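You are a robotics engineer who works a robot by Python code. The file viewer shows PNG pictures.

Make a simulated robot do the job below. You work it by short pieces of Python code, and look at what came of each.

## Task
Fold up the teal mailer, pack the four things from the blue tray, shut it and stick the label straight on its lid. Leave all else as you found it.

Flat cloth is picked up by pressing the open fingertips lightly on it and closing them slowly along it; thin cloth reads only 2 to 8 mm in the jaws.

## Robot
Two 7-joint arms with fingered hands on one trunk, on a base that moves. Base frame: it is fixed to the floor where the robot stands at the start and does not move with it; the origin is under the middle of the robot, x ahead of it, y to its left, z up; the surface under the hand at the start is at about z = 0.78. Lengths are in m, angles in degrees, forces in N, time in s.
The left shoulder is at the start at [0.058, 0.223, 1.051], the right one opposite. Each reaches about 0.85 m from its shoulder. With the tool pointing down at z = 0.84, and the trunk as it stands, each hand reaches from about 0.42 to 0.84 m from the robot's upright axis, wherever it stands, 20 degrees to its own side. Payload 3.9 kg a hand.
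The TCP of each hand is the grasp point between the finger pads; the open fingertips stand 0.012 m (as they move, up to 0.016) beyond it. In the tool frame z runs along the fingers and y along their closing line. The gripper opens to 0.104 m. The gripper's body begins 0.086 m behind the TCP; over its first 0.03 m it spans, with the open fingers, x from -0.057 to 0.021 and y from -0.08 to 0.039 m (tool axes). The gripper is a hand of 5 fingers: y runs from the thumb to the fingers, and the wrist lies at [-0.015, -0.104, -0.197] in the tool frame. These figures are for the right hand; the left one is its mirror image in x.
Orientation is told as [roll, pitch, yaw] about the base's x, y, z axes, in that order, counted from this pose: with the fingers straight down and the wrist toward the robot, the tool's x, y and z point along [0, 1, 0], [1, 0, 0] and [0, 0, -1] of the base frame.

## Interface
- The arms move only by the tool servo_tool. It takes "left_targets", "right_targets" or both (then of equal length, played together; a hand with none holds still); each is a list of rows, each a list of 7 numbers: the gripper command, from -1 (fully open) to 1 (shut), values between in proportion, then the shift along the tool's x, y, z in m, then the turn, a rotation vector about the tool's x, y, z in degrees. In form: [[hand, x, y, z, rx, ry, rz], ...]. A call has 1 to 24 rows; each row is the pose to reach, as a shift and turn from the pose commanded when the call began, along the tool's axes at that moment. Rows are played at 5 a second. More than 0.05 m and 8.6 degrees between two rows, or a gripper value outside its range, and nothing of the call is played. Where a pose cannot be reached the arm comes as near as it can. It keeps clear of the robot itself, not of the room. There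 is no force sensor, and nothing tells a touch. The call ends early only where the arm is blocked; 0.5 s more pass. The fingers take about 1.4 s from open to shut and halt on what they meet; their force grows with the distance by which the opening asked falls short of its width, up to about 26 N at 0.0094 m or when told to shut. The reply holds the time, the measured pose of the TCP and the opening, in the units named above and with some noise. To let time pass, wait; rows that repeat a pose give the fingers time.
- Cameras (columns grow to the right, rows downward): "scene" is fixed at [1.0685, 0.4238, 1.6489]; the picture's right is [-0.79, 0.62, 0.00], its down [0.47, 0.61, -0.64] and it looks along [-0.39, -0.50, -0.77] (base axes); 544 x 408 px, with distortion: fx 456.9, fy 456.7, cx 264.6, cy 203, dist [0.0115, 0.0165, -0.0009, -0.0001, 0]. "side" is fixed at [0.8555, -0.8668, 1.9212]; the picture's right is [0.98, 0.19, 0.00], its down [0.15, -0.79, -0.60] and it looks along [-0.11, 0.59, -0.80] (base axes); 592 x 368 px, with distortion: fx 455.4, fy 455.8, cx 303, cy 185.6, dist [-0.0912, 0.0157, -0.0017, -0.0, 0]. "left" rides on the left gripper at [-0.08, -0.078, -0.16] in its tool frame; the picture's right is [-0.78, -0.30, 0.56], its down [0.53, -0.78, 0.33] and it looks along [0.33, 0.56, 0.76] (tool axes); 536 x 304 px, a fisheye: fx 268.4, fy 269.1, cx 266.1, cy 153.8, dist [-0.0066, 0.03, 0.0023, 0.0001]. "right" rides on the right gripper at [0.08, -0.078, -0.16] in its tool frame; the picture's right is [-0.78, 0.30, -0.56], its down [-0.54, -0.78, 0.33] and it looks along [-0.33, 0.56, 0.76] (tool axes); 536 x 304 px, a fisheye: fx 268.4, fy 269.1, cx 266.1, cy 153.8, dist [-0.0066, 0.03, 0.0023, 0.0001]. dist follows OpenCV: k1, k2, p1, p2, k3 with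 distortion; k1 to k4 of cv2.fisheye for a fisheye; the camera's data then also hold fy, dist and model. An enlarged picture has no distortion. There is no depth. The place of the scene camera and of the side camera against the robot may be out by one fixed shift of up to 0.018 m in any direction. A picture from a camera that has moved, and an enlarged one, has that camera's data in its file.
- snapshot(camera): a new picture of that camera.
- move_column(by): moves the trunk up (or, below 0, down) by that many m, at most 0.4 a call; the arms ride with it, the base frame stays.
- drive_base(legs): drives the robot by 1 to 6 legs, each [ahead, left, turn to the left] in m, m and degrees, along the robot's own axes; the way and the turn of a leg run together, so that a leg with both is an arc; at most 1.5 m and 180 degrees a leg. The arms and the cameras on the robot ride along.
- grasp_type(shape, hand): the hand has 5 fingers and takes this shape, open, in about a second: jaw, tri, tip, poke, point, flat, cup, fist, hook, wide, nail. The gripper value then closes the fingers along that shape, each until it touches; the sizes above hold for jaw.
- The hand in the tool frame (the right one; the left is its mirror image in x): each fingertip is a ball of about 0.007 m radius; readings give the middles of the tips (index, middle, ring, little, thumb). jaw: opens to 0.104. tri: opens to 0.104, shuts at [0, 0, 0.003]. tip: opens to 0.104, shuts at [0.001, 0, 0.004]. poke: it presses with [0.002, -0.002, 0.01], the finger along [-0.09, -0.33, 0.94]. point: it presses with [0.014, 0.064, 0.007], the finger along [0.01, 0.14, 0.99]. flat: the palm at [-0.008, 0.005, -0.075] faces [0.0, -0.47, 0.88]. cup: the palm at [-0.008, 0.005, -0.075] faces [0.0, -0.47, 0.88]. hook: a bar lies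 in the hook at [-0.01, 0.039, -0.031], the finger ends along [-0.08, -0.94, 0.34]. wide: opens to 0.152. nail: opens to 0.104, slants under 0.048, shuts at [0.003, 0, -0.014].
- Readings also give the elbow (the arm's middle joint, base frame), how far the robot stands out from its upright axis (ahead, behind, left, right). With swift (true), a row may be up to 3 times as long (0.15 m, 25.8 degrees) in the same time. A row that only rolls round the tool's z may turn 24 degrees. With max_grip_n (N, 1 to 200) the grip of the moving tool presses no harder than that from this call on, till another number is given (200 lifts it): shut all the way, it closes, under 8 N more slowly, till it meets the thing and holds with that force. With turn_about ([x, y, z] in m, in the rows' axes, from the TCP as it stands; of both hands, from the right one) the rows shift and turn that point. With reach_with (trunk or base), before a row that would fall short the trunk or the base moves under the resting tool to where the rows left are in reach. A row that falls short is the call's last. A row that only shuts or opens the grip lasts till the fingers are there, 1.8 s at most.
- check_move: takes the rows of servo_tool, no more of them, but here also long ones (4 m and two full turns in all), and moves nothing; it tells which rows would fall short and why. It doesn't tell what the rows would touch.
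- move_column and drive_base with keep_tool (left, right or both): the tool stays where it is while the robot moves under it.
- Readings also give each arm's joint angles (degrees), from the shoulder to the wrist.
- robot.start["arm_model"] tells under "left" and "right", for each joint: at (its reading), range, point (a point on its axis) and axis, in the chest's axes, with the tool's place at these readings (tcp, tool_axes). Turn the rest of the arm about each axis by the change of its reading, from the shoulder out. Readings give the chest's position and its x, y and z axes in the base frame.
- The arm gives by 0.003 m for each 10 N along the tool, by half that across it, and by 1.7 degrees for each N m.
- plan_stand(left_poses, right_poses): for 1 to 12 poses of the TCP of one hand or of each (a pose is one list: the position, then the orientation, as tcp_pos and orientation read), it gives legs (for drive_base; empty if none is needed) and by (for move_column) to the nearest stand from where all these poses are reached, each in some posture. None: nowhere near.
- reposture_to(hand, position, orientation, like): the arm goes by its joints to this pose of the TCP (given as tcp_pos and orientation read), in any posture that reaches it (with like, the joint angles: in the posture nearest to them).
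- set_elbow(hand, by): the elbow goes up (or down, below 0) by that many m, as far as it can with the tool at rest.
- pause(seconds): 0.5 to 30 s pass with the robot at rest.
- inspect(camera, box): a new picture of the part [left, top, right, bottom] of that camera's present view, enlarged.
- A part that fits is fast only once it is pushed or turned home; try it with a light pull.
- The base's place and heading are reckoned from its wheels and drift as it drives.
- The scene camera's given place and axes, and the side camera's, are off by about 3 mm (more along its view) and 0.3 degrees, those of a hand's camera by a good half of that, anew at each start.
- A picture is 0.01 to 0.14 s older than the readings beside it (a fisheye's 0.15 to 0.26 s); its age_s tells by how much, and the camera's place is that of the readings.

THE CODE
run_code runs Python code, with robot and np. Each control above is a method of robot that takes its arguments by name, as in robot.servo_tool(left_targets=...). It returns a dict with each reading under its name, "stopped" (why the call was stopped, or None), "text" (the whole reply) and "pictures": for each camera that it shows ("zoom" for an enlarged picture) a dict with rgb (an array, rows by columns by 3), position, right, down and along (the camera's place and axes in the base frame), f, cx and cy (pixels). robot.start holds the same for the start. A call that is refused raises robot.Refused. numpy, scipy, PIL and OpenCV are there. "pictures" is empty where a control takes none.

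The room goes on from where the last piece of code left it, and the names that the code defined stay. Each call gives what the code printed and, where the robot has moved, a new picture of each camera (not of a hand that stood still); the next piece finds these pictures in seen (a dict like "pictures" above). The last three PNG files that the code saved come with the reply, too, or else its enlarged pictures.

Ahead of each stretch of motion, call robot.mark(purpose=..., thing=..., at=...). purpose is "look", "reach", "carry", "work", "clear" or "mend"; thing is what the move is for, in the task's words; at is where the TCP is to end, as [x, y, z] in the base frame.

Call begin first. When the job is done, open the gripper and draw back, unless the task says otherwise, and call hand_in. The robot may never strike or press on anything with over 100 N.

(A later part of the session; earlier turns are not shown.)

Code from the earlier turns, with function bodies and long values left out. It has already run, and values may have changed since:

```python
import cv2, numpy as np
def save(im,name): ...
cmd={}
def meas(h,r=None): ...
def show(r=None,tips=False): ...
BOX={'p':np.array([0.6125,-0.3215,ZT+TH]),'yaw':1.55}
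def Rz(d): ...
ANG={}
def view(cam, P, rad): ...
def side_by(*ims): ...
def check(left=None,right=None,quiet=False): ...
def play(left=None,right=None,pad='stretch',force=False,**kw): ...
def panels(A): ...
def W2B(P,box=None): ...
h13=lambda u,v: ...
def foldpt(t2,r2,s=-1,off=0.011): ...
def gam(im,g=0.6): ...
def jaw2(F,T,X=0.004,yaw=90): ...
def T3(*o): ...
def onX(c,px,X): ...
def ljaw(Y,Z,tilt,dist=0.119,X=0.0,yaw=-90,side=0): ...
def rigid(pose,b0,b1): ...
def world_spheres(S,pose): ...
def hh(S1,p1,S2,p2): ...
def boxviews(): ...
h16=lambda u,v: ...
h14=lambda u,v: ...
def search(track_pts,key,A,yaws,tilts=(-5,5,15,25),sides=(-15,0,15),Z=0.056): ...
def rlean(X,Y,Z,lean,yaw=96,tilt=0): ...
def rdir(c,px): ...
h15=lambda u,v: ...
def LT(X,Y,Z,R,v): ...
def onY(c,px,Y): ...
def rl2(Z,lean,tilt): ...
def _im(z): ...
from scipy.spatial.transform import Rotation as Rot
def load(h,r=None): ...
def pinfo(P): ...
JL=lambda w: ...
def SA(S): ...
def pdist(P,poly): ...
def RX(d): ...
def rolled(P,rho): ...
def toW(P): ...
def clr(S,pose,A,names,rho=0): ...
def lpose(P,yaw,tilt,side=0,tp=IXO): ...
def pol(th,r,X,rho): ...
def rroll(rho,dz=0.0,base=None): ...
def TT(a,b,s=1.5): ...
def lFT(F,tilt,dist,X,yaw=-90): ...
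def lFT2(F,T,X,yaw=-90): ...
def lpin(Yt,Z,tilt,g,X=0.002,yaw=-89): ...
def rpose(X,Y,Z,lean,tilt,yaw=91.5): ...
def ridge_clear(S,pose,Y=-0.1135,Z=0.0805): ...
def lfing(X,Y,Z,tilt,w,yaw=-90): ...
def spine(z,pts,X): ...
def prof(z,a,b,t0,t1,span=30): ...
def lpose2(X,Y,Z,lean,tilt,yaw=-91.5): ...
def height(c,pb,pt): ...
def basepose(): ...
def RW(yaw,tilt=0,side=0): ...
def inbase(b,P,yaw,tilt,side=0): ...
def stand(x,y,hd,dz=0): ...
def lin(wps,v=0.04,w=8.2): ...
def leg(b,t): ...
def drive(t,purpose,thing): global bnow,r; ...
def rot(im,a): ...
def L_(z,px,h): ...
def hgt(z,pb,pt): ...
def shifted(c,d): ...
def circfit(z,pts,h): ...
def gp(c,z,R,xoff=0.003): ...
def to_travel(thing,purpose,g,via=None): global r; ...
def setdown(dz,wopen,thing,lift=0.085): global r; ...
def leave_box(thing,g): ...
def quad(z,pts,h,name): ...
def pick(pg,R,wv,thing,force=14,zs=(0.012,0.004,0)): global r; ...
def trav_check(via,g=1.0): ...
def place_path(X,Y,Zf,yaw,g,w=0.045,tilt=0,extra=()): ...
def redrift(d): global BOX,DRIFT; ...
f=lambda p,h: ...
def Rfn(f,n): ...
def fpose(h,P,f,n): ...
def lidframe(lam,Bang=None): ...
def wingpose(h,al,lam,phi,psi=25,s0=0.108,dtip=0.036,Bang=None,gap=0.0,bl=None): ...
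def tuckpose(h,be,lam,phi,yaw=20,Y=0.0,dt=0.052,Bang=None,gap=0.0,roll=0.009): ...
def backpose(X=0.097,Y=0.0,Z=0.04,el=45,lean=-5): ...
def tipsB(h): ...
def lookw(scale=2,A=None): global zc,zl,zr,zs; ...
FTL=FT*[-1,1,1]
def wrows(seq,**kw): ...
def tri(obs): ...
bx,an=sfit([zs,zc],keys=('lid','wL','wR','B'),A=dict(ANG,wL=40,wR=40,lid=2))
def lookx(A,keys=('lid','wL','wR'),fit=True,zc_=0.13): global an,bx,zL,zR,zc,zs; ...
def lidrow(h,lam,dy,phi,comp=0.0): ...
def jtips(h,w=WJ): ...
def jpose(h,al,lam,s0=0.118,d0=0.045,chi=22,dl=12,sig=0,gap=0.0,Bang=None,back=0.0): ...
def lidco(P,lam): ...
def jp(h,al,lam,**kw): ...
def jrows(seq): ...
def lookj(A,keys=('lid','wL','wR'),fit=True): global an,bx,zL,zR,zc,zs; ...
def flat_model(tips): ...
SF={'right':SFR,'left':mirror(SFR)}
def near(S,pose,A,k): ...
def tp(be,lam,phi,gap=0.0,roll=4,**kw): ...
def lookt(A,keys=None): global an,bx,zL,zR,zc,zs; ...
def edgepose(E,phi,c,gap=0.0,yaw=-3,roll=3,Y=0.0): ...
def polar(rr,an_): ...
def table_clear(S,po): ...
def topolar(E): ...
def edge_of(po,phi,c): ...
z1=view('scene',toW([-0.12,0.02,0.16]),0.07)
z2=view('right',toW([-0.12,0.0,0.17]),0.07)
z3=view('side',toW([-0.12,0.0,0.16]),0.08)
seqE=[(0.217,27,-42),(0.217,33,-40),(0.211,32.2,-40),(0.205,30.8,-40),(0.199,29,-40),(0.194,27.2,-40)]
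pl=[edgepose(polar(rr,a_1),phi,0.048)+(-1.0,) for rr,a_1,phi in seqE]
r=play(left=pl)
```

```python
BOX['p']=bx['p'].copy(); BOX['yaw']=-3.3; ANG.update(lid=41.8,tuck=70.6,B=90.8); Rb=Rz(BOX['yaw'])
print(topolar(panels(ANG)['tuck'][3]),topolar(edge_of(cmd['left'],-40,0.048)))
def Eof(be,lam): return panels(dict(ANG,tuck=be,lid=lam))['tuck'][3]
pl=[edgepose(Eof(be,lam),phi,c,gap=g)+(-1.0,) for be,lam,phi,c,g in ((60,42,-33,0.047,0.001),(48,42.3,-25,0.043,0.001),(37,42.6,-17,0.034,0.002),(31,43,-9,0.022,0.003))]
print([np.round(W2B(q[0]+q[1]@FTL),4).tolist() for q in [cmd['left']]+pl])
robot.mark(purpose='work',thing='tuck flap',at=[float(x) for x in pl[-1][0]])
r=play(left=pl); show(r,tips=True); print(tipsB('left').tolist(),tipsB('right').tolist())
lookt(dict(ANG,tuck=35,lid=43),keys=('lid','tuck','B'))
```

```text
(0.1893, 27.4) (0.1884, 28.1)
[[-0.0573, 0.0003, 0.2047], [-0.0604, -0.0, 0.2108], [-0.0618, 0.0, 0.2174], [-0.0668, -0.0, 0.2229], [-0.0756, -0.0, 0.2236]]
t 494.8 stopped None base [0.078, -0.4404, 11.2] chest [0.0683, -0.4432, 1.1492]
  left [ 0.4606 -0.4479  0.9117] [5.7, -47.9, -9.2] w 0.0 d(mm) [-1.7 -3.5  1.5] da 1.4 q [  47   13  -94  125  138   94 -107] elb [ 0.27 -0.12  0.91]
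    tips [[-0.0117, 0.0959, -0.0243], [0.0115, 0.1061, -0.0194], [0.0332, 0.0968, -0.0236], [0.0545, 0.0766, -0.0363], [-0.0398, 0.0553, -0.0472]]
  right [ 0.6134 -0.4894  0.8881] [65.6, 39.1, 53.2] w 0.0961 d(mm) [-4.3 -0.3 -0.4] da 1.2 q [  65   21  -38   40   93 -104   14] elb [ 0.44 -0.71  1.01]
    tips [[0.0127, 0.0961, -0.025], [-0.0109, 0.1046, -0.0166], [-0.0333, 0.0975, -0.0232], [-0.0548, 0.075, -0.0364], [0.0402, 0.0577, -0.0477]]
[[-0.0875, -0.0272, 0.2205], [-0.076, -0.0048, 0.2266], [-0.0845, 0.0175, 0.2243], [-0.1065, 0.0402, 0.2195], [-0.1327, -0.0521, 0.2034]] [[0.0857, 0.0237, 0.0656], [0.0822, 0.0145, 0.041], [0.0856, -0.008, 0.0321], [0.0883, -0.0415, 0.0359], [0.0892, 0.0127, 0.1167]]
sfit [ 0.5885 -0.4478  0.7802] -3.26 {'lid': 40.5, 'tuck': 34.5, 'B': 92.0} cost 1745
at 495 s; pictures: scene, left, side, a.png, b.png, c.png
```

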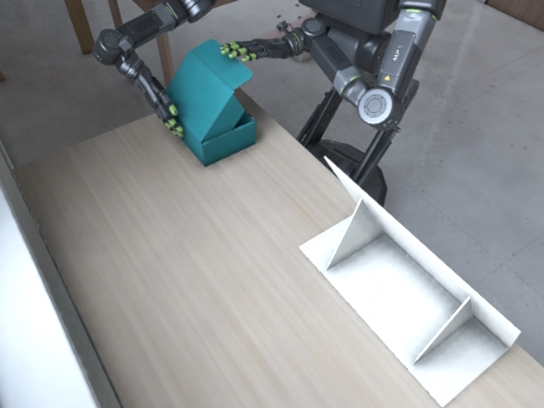

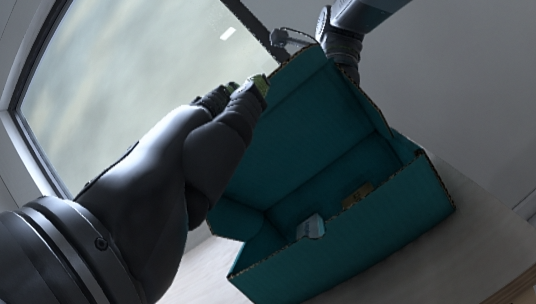

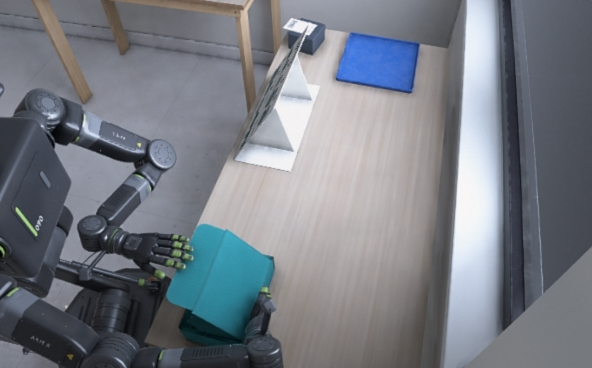

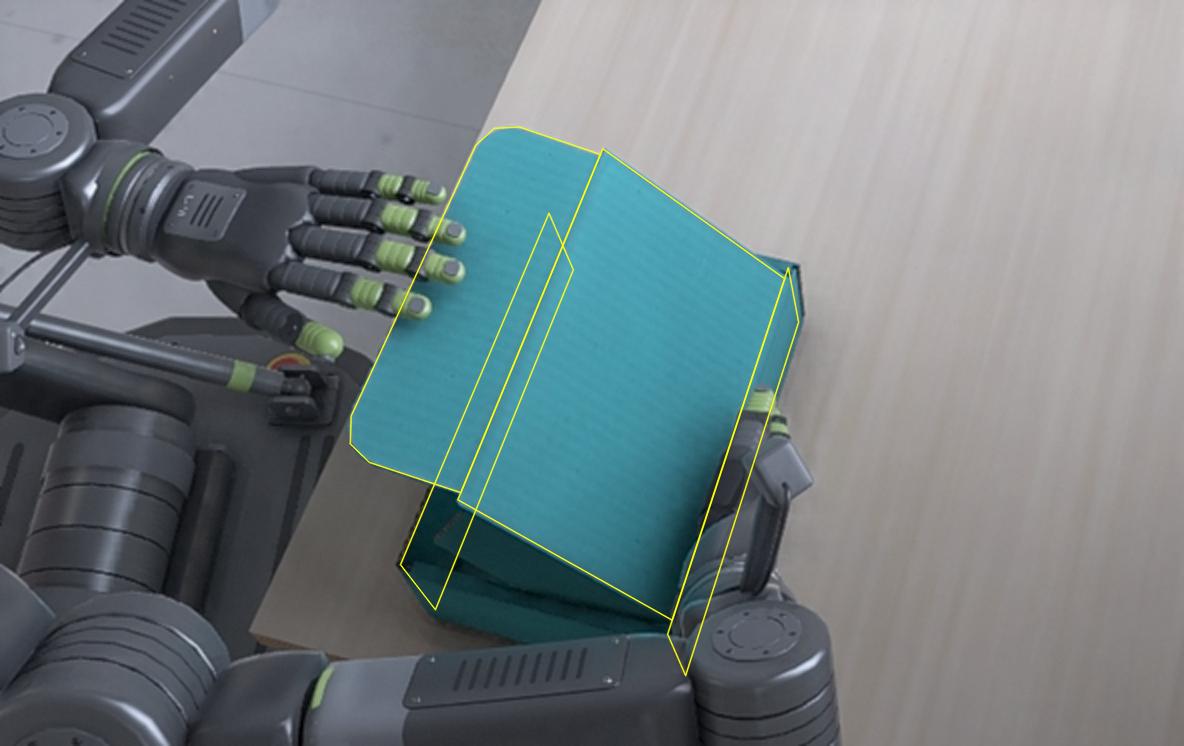

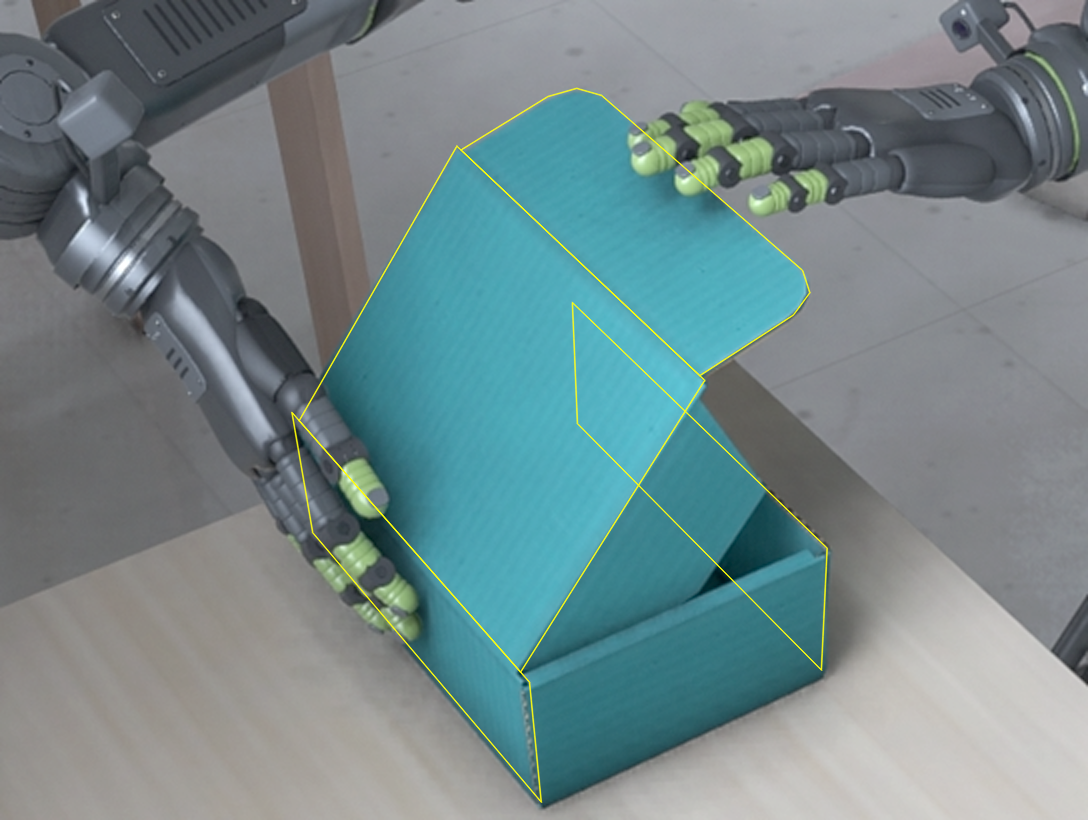

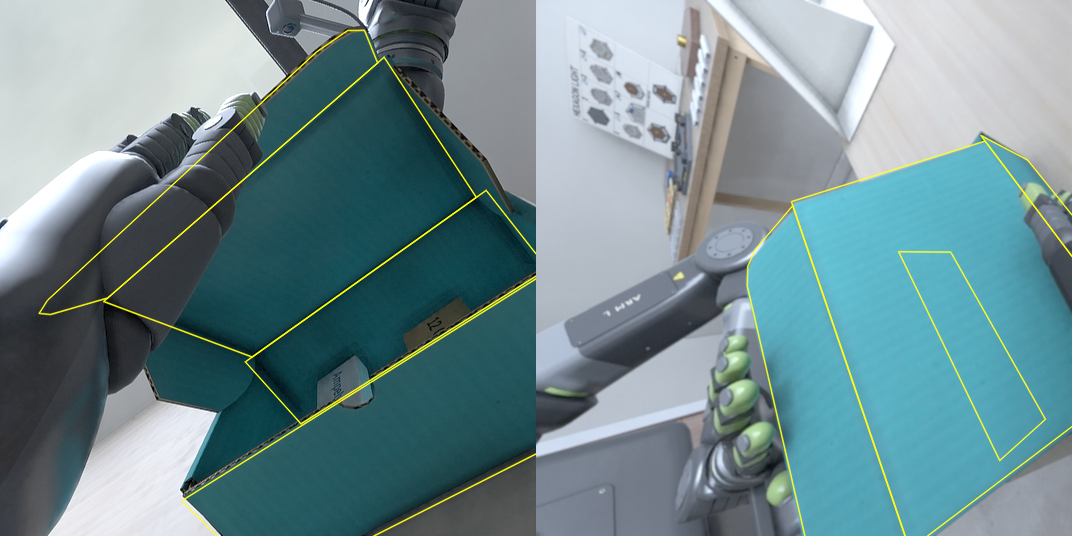

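```python
BOX['p']=bx['p'].copy()+[0.001,0,0]; BOX['yaw']=-3.26; ANG.update(lid=40.5,tuck=34.5,B=91.8); Rb=Rz(BOX['yaw'])
pl=[]
for be,lam,phi,g,dx in ((39,41,-8,0.0,0.0),(52,41.5,-4,-0.002,0.002),(66,42,1,-0.003,0.004),(80,43,6,-0.003,0.005),(93,44.5,10,-0.003,0.005),(105,47,12,-0.003,0.005)):
    p,R=tp(be,lam,phi,gap=g,dt=0.046,yaw=-3,roll=2); pl.append((p+Rb@np.array([dx,0.003,0]),R,-1.0))
print([np.round(W2B(q[0]+q[1]@FTL),4).tolist() for q in [cmd['left']]+pl],[(table_clear(SF['left'],q),clr(SF['left'],q,ANG,['F'])['F']) for q in pl])
robot.mark(purpose='work',thing='tuck flap',at=[float(x) for x in pl[-1][0]])
r=play(left=pl); show(r,tips=True); print(tipsB('left').tolist(),tipsB('right').tolist())
lookt(dict(ANG,tuck=100,lid=48),keys=('lid','tuck','B'))
```

```text
[[-0.0714, -0.0009, 0.2236], [-0.0751, 0.003, 0.2135], [-0.0736, 0.003, 0.1934], [-0.0686, 0.003, 0.1809], [-0.0632, 0.003, 0.1702], [-0.0586, 0.003, 0.161], [-0.0551, 0.003, 0.152]] [(153, 116), (144, 98), (144, 88), (146, 79), (147, 72), (142, 64)]
t 496.5 stopped None base [0.078, -0.4404, 11.2] chest [0.0676, -0.4428, 1.1487]
  left [ 0.4491 -0.4425  0.8659] [1.7, -27.5, -6.7] w 0.0962 d(mm) [-0.8 -1.3  1.1] da 0.7 q [  40   12  -82  126  158   94 -116] elb [ 0.25 -0.13  0.89]
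    tips [[-0.0103, 0.0956, -0.0255], [0.0115, 0.1061, -0.0194], [0.0332, 0.0968, -0.0236], [0.0545, 0.0766, -0.0363], [-0.0398, 0.0553, -0.0472]]
  right [ 0.6132 -0.4892  0.888 ] [65.6, 39.1, 53.2] w 0.0961 d(mm) [-4.5 -0.1 -0.5] da 1.2 q [  65   21  -38   40   92 -104   14] elb [ 0.44 -0.71  1.01]
    tips [[0.0127, 0.0961, -0.025], [-0.0096, 0.1055, -0.0218], [-0.0333, 0.0975, -0.0232], [-0.0548, 0.075, -0.0364], [0.0402, 0.0577, -0.0477]]
[[-0.0683, -0.0199, 0.1547], [-0.0549, 0.0011, 0.1549], [-0.0637, 0.0234, 0.1551], [-0.0861, 0.0461, 0.1578], [-0.1159, -0.0465, 0.1544]] [[0.0896, 0.0229, 0.0655], [0.0912, 0.0137, 0.0429], [0.0895, -0.0088, 0.032], [0.0922, -0.0423, 0.0358], [0.0931, 0.0118, 0.1166]]
sfit [ 0.5916 -0.4477  0.7802] -3.65 {'lid': 63.5, 'tuck': 34.9, 'B': 90.2} cost 3834
at 497 s; pictures: scene, left, side, a.png, b.png, c.png
```

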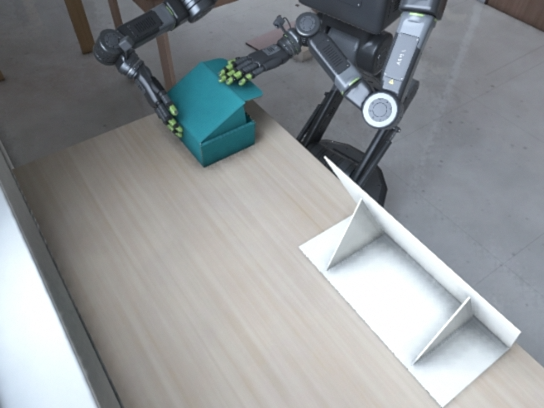

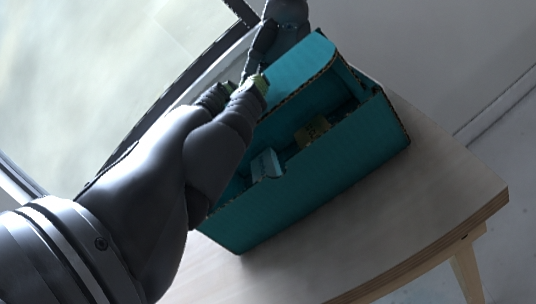

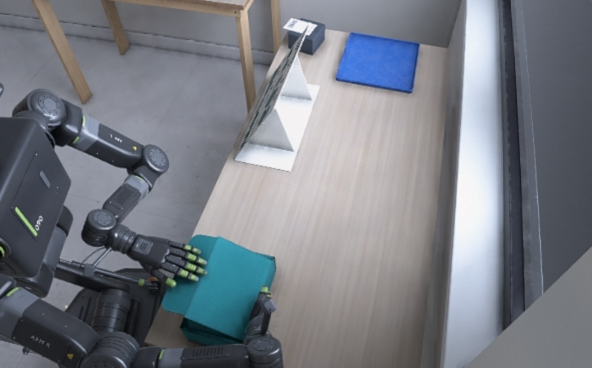

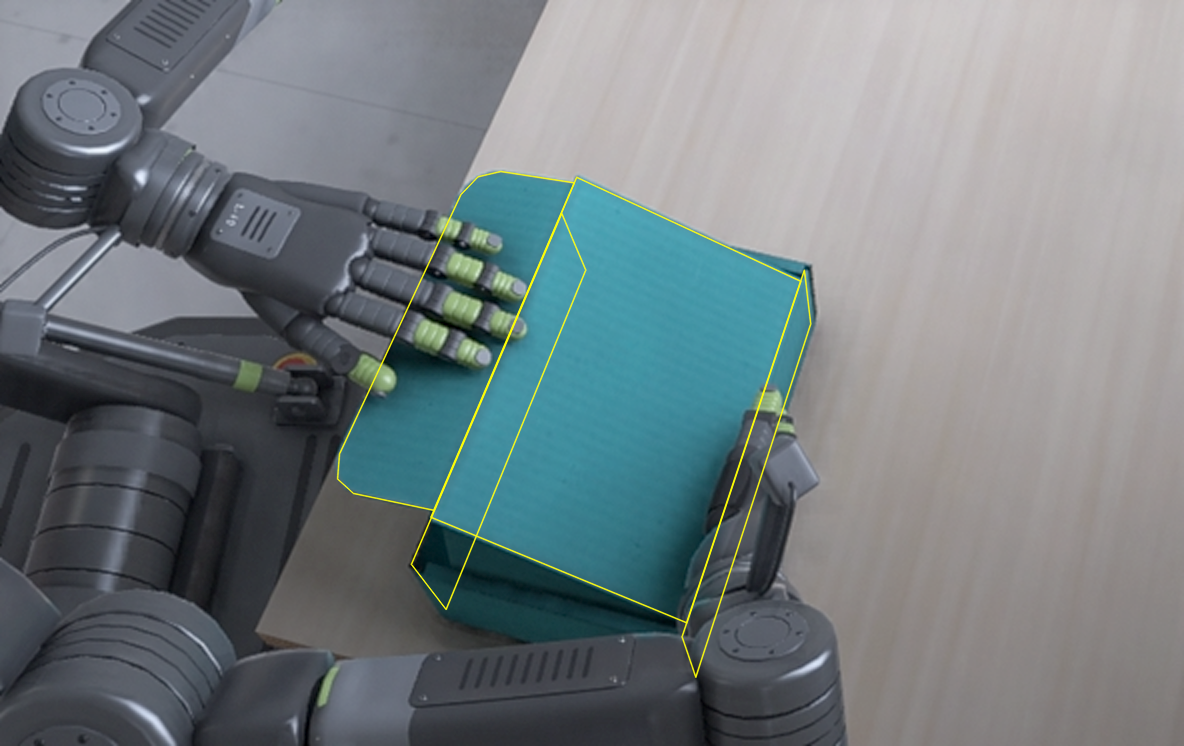

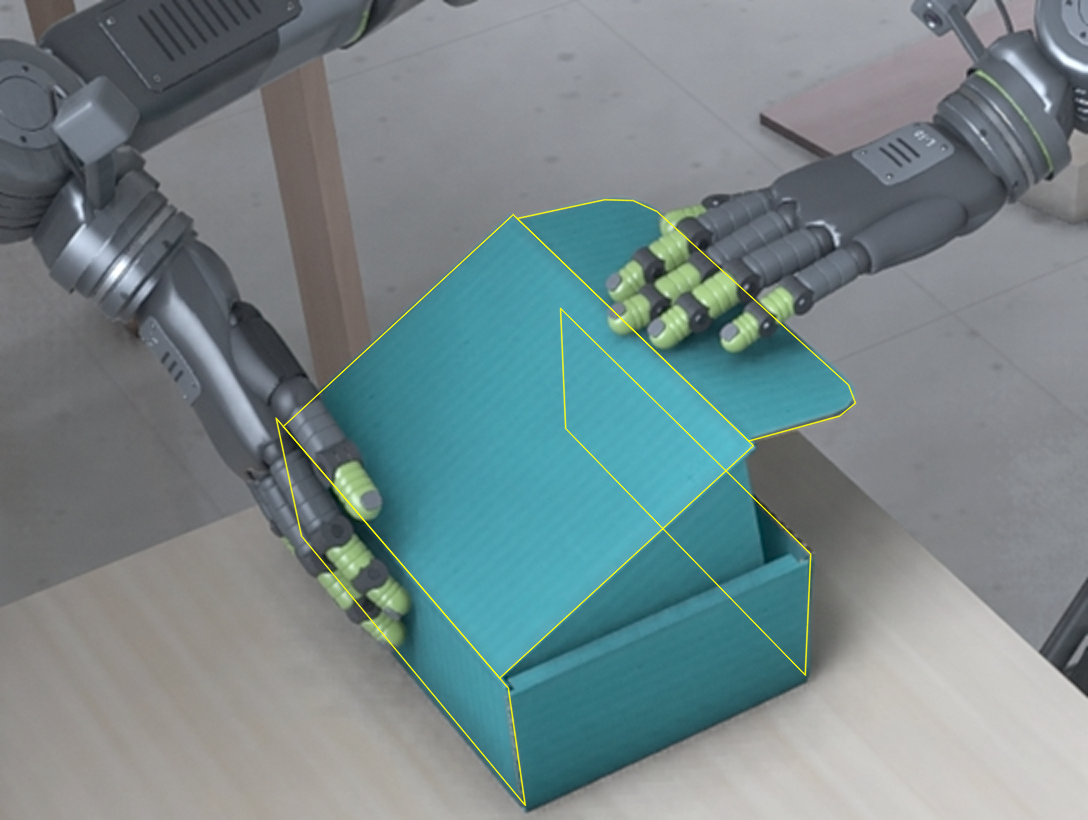

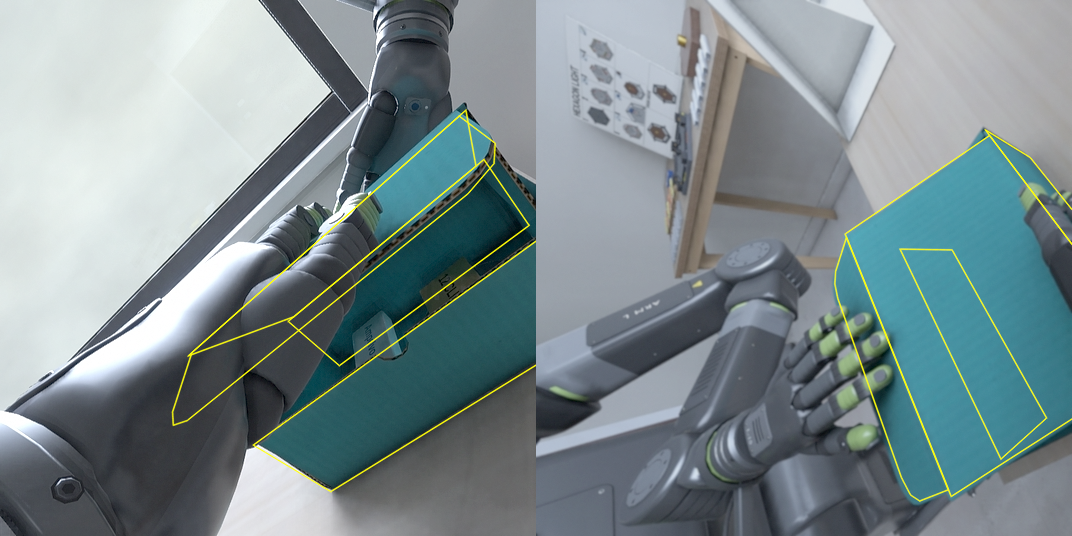

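```python
BOX['p']=bx['p'].copy(); BOX['yaw']=-3.5; ANG.update(lid=63.3,tuck=35,B=90.4); Rb=Rz(BOX['yaw'])
def tipose(X,Z,phi,yaw=-3,roll=2,Y=0.002):
    a=np.radians(phi); f0=np.array([np.cos(a),0,-np.sin(a)]); n0=np.array([-np.sin(a),0,-np.cos(a)])
    f=Rot.from_rotvec(-n0*np.radians(yaw)).as_matrix()@f0; n=Rot.from_rotvec(f*np.radians(roll)).as_matrix()@n0
    return fpose('left',[X,Y,Z],f,n)+(-1.0,)
seqL=[(-0.070,0.170,8),(-0.108,0.177,2),(-0.141,0.167,-5),(-0.147,0.142,-11),(-0.133,0.124,-16),(-0.110,0.128,-20),(-0.105,0.152,-25),(-0.096,0.178,-30),(-0.085,0.197,-34)]
pl=[tipose(*s) for s in seqL]
for lam in (63.3,58.5): print([clr(SF['left'],q,dict(ANG,lid=lam),['tuck'])['tuck'] for q in pl[:6]])
print([(table_clear(SF['left'],q),clr(SF['left'],q,ANG,['F'])['F']) for q in pl],[round(float(np.linalg.norm(a[0]-b[0])),3) for a,b in zip([cmd['left']]+pl,pl)],check(pl))
```

```text
[15, 27, 24, 11, 4, 2]
[3, 13, 14, 18, 22, 17]
[(152, 81), (151, 93), (137, 97), (106, 81), (74, 58), (58, 47), (60, 62), (61, 74), (57, 75)] [0.015, 0.03, 0.029, 0.031, 0.031, 0.03, 0.025, 0.03, 0.026] True
at 497 s; pictures: scene, side
```

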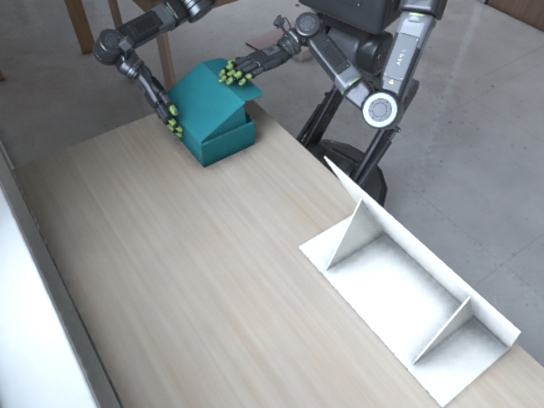

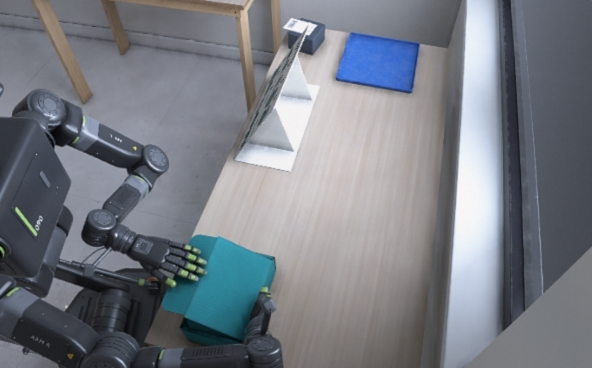

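```python
seqL=[(-0.070,0.171,8),(-0.108,0.177,2),(-0.141,0.167,-5),(-0.148,0.141,-11),(-0.134,0.121,-16),(-0.110,0.125,-20),(-0.105,0.152,-25),(-0.096,0.178,-30),(-0.086,0.196,-34)]
pl=[tipose(*s) for s in seqL]
robot.mark(purpose='mend',thing='lid',at=[float(x) for x in pl[-1][0]])
r=play(left=pl); show(r,tips=True); print(tipsB('left').tolist(),tipsB('right').tolist())
lookt(dict(ANG,tuck=32,lid=44),keys=('lid','tuck','B'))
```

```text
t 499.2 stopped None base [0.078, -0.4404, 11.2] chest [0.0674, -0.443, 1.1495]
  left [ 0.4944 -0.4445  0.869 ] [12.6, -72.8, -15.9] w 0.0 d(mm) [ 1.  -0.4  1.3] da 1.6 q [ 38  15 -98 101 101  81 -83] elb [ 0.23 -0.12  0.88]
    tips [[-0.0116, 0.0936, -0.0202], [0.0115, 0.1061, -0.0194], [0.0325, 0.1005, -0.0264], [0.0545, 0.0766, -0.0363], [-0.0398, 0.0553, -0.0472]]
  right [ 0.6135 -0.4892  0.8882] [65.6, 39.1, 53.3] w 0.0961 d(mm) [-4.2 -0.1 -0.3] da 1.3 q [  65   21  -38   40   93 -104   14] elb [ 0.44 -0.71  1.01]
    tips [[0.0127, 0.0961, -0.025], [-0.0102, 0.1061, -0.0197], [-0.0333, 0.0975, -0.0232], [-0.0548, 0.075, -0.0364], [0.0402, 0.0577, -0.0477]]
[[-0.0897, -0.0222, 0.1857], [-0.085, -0.0002, 0.1993], [-0.0931, 0.0211, 0.1977], [-0.1092, 0.0449, 0.1795], [-0.1269, -0.0475, 0.1546]] [[0.0876, 0.0232, 0.0657], [0.0876, 0.0146, 0.0416], [0.0876, -0.0085, 0.0322], [0.0905, -0.0419, 0.036], [0.0912, 0.0122, 0.1168]]
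sfit [ 0.5921 -0.4475  0.7802] -3.27 {'lid': 41.6, 'tuck': 29.7, 'B': 91.4} cost 1548
at 499 s; pictures: scene, left, side, a.png, b.png, c.png
```

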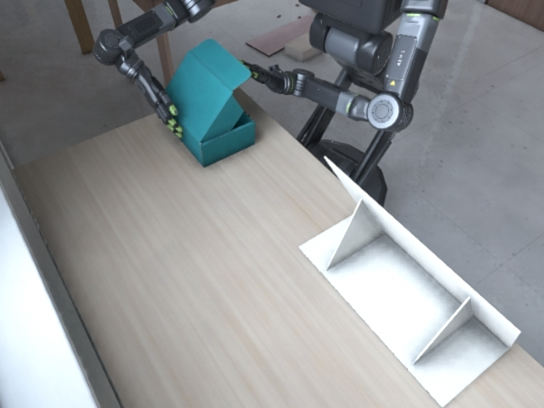

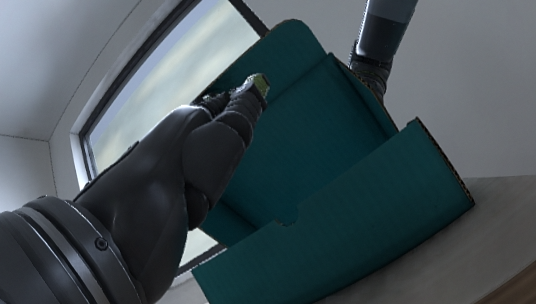

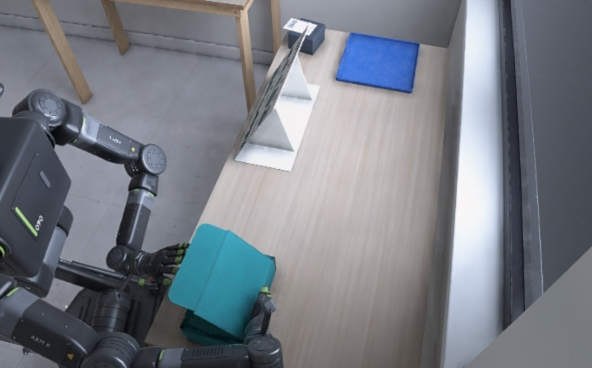

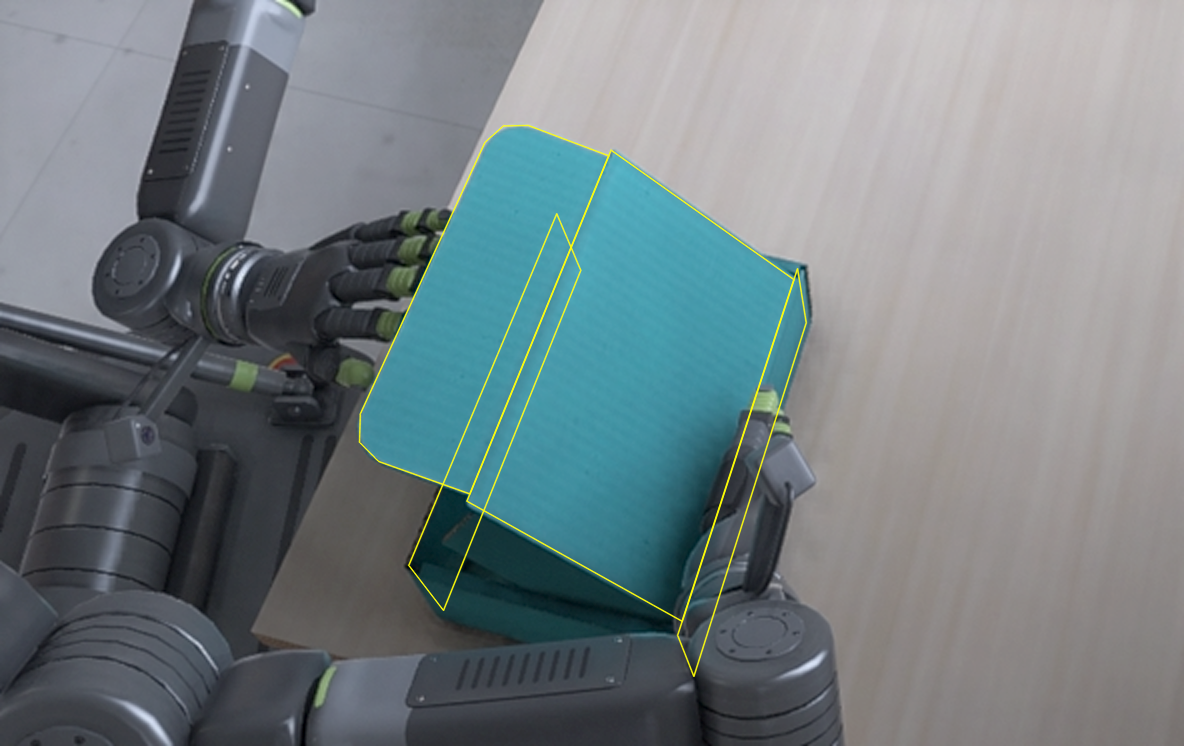

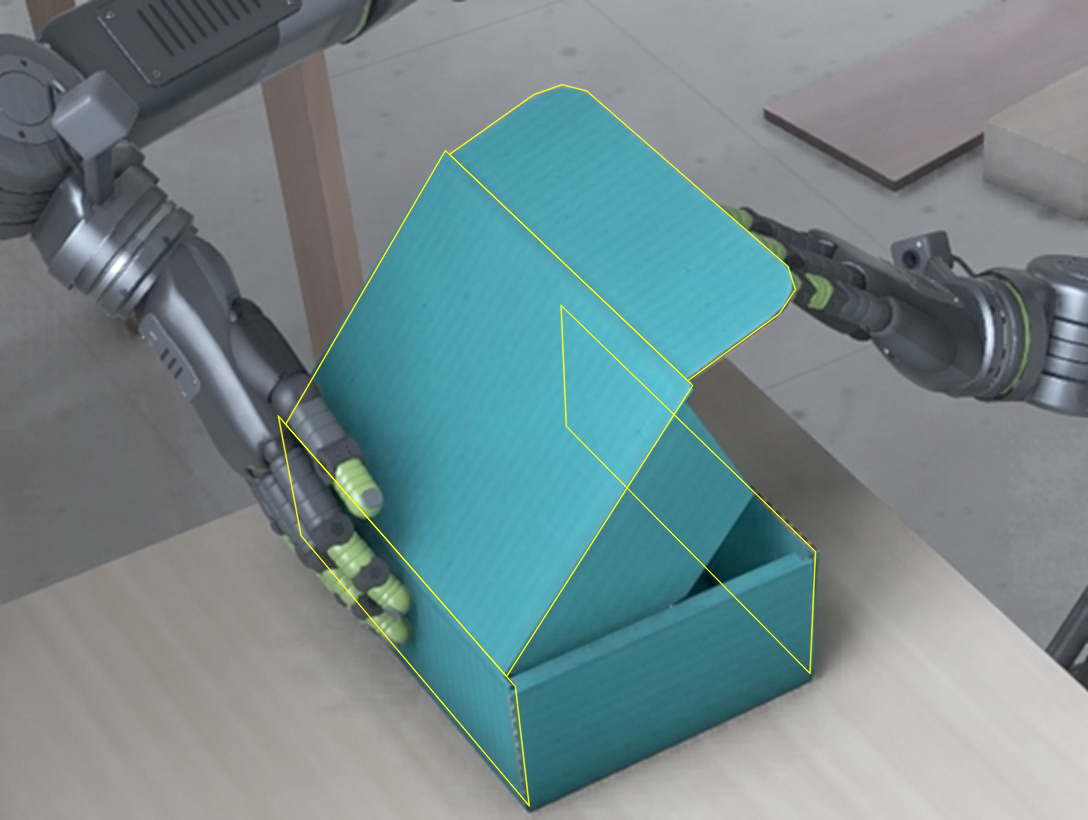

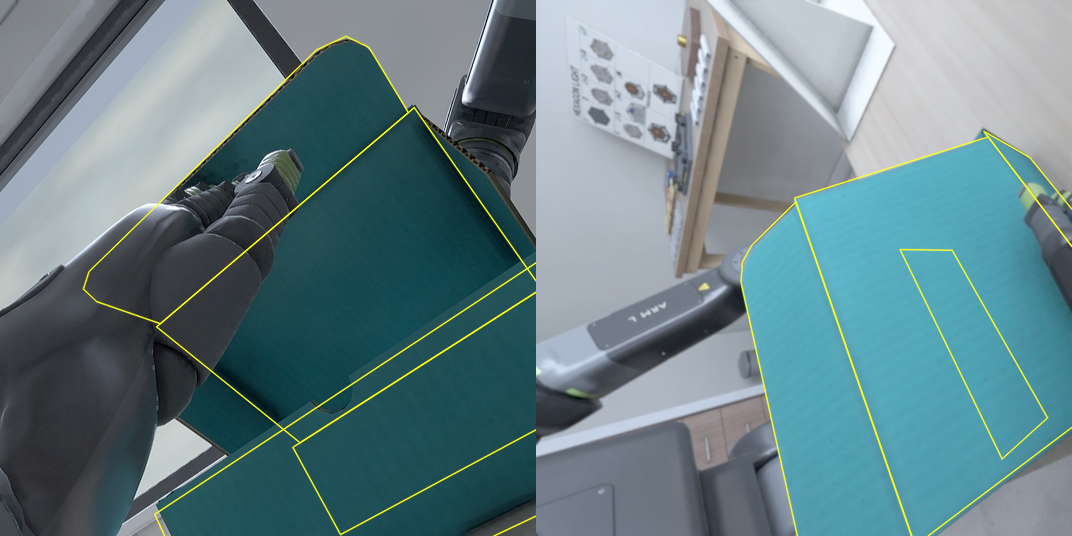

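```python
BOX['p']=bx['p'].copy(); BOX['yaw']=-3.3; ANG.update(lid=41.8,tuck=30.5,B=91.4); Rb=Rz(BOX['yaw'])
print(Eof(30.5,41.8))
pl=[tipose(*s) for s in [(-0.102,0.191,-36),(-0.114,0.205,-38),(-0.107,0.225,-40)]]+[edgepose(Eof(30.5,41.8),-40,0.026,gap=0.004,roll=2,Y=0.002)+(-1.0,)]
print([clr(SF['left'],q,ANG,['tuck'])['tuck'] for q in pl])
robot.mark(purpose='reach',thing='tuck flap',at=[float(x) for x in pl[-1][0]])
r=play(left=pl); show(r,tips=True); print(tipsB('left').tolist(),tipsB('right').tolist())
lookt(ANG,keys=('lid','tuck','B'))
```

```text
[-0.0946 -0.086   0.2101]
[11, 11, 10, -2]
t 500.6 stopped None base [0.078, -0.4404, 11.2] chest [0.0672, -0.443, 1.1494]
  left [ 0.5097 -0.4455  0.9083] [19.6, -78.4, -22.6] w 0.0 d(mm) [ 2.1 -0.5  0.1] da 1.8 q [ 42  14 -97 102  99  81 -83] elb [ 0.24 -0.12  0.89]
    tips [[-0.0123, 0.0954, -0.0227], [0.0115, 0.1061, -0.0194], [0.0325, 0.1005, -0.0264], [0.0545, 0.0766, -0.0363], [-0.0398, 0.0553, -0.0472]]
  right [ 0.6136 -0.4891  0.8882] [65.5, 39.1, 53.2] w 0.0961 d(mm) [-4.1 -0.  -0.3] da 1.3 q [  65   21  -38   40   92 -104   14] elb [ 0.44 -0.71  1.01]
    tips [[0.0127, 0.0961, -0.025], [-0.0102, 0.1061, -0.0197], [-0.033, 0.0975, -0.0242], [-0.0548, 0.075, -0.0364], [0.0402, 0.0577, -0.0477]]
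[[-0.0866, -0.0234, 0.2274], [-0.0812, -0.0005, 0.2392], [-0.0891, 0.0208, 0.2369], [-0.1032, 0.0446, 0.2173], [-0.1184, -0.0476, 0.1904]] [[0.0874, 0.0227, 0.0657], [0.0874, 0.014, 0.0417], [0.0882, -0.0091, 0.0328], [0.0901, -0.0425, 0.0361], [0.0908, 0.0117, 0.1168]]
sfit [ 0.593  -0.4481  0.7802] -3.05 {'lid': 39.8, 'tuck': 28.6, 'B': 91.0} cost 1659
at 501 s; pictures: scene, left, side, a.png, b.png, c.png
```

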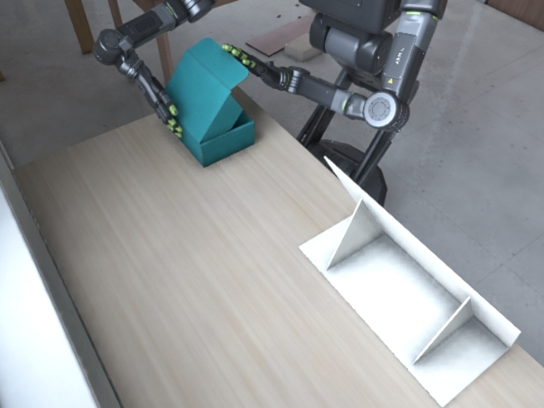

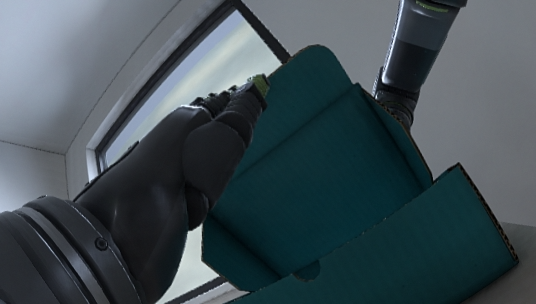

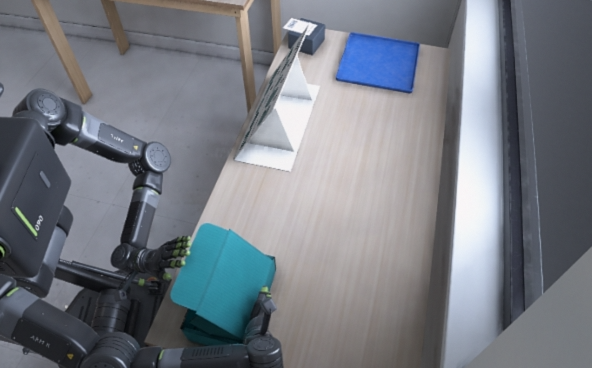

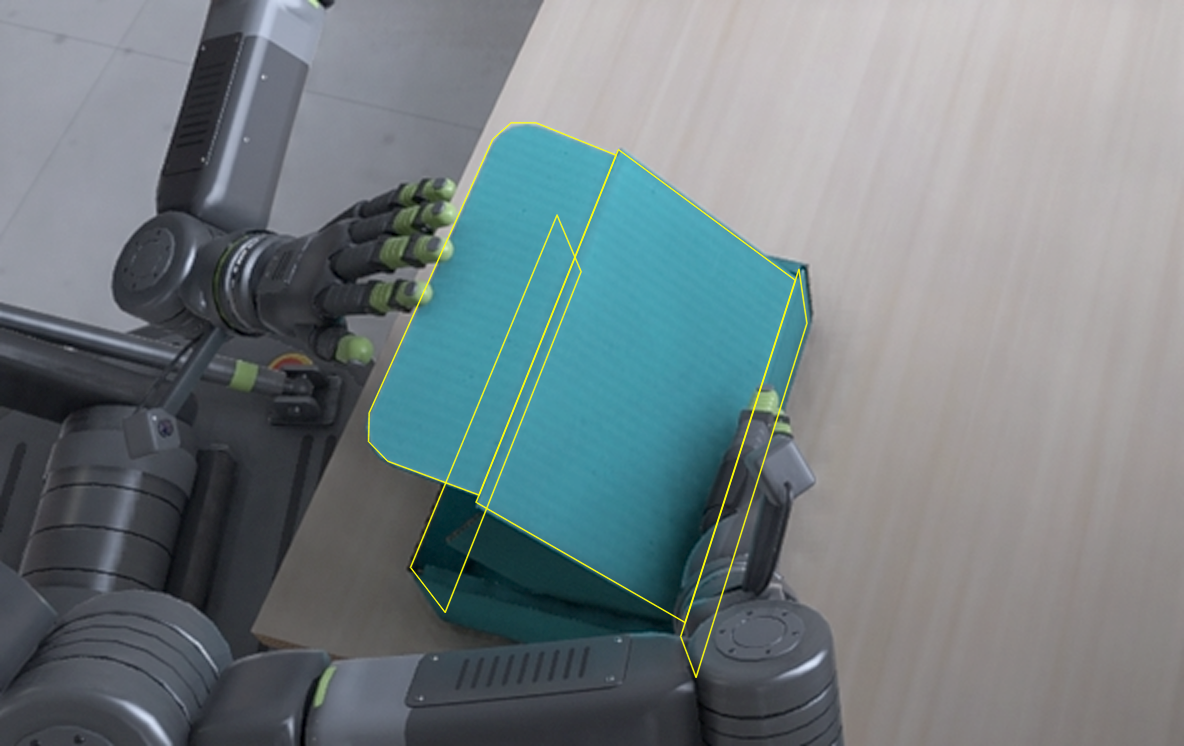

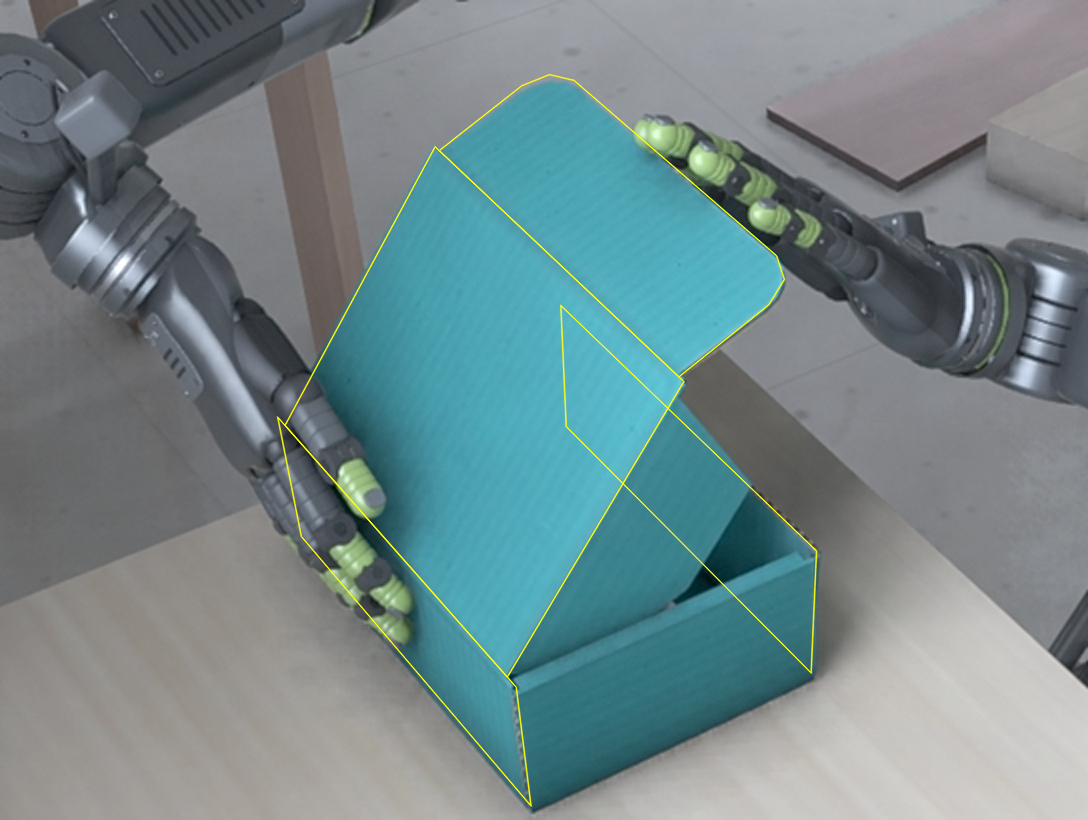

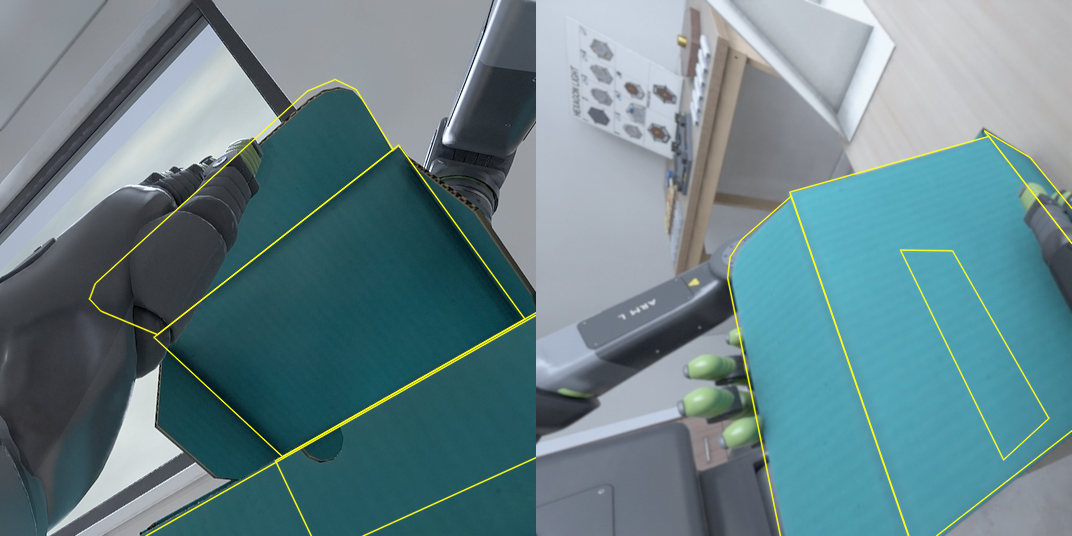

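```python
BOX['p']=bx['p'].copy(); BOX['yaw']=-3.15; ANG.update(lid=40.2,tuck=30,B=91.0); Rb=Rz(BOX['yaw'])
pl=[edgepose(Eof(be,lam),phi,c,gap=g,roll=2,Y=0.002)+(-1.0,) for be,lam,phi,c,g in ((31,40.2,-40,0.025,0.001),(40,40.5,-40,0.025,-0.003),(51,41,-39,0.025,-0.005),(62,41.5,-38,0.025,-0.005),(73,42,-36,0.025,-0.005),(82,42.5,-34,0.025,-0.005))]
print([np.round(W2B(q[0]+q[1]@FTL),4).tolist() for q in [cmd['left']]+pl],[(table_clear(SF['left'],q),clr(SF['left'],q,ANG,['F'])['F']) for q in pl])
assert min(table_clear(SF['left'],q) for q in pl)>14
robot.mark(purpose='work',thing='tuck flap',at=[float(x) for x in pl[-1][0]])
r=play(left=pl); show(r,tips=True); print(tipsB('left').tolist(),tipsB('right').tolist())
lookt(dict(ANG,tuck=75,lid=43),keys=('lid','tuck','B'))
```

```text
[[-0.0843, 0.0028, 0.2372], [-0.0771, 0.002, 0.2396], [-0.0777, 0.002, 0.2252], [-0.0777, 0.002, 0.2087], [-0.0763, 0.002, 0.1939], [-0.0719, 0.002, 0.1795], [-0.0664, 0.002, 0.1681]] [(66, 84), (54, 76), (45, 69), (36, 60), (28, 50), (22, 43)]
t 502.3 stopped None base [0.078, -0.4404, 11.2] chest [0.0673, -0.4431, 1.1493]
  left [ 0.5132 -0.446   0.8386] [12.7, -73.2, -16.2] w 0.0 d(mm) [-1.2  0.2 -1.2] da 1.3 q [ 38  13 -98  92 100  80 -76] elb [ 0.23 -0.13  0.88]
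    tips [[-0.012, 0.0983, -0.0259], [0.0119, 0.1074, -0.0206], [0.0314, 0.0987, -0.0233], [0.0545, 0.0766, -0.0363], [-0.0398, 0.0553, -0.0472]]
  right [ 0.6147 -0.49    0.8887] [65.5, 38.9, 52.7] w 0.0 d(mm) [-3.  -0.9  0.2] da 0.9 q [  65   21  -38   40   92 -104   14] elb [ 0.44 -0.7   1.01]
    tips [[0.0116, 0.0945, -0.0232], [-0.0102, 0.1061, -0.0197], [-0.033, 0.0975, -0.0242], [-0.0548, 0.075, -0.0364], [0.0402, 0.0577, -0.0477]]
[[-0.0773, -0.0226, 0.1614], [-0.0692, 0.0005, 0.1705], [-0.0738, 0.0207, 0.1646], [-0.092, 0.0455, 0.149], [-0.1104, -0.0467, 0.124]] [[0.0859, 0.0205, 0.0662], [0.0882, 0.0132, 0.0424], [0.0888, -0.01, 0.0335], [0.0902, -0.0434, 0.0367], [0.0915, 0.0105, 0.1176]]
sfit [ 0.5941 -0.4484  0.7802] -3.09 {'lid': 40.7, 'tuck': 86.6, 'B': 91.9} cost 1726
at 502 s; pictures: scene, right, left, side, a.png, b.png, c.png
```

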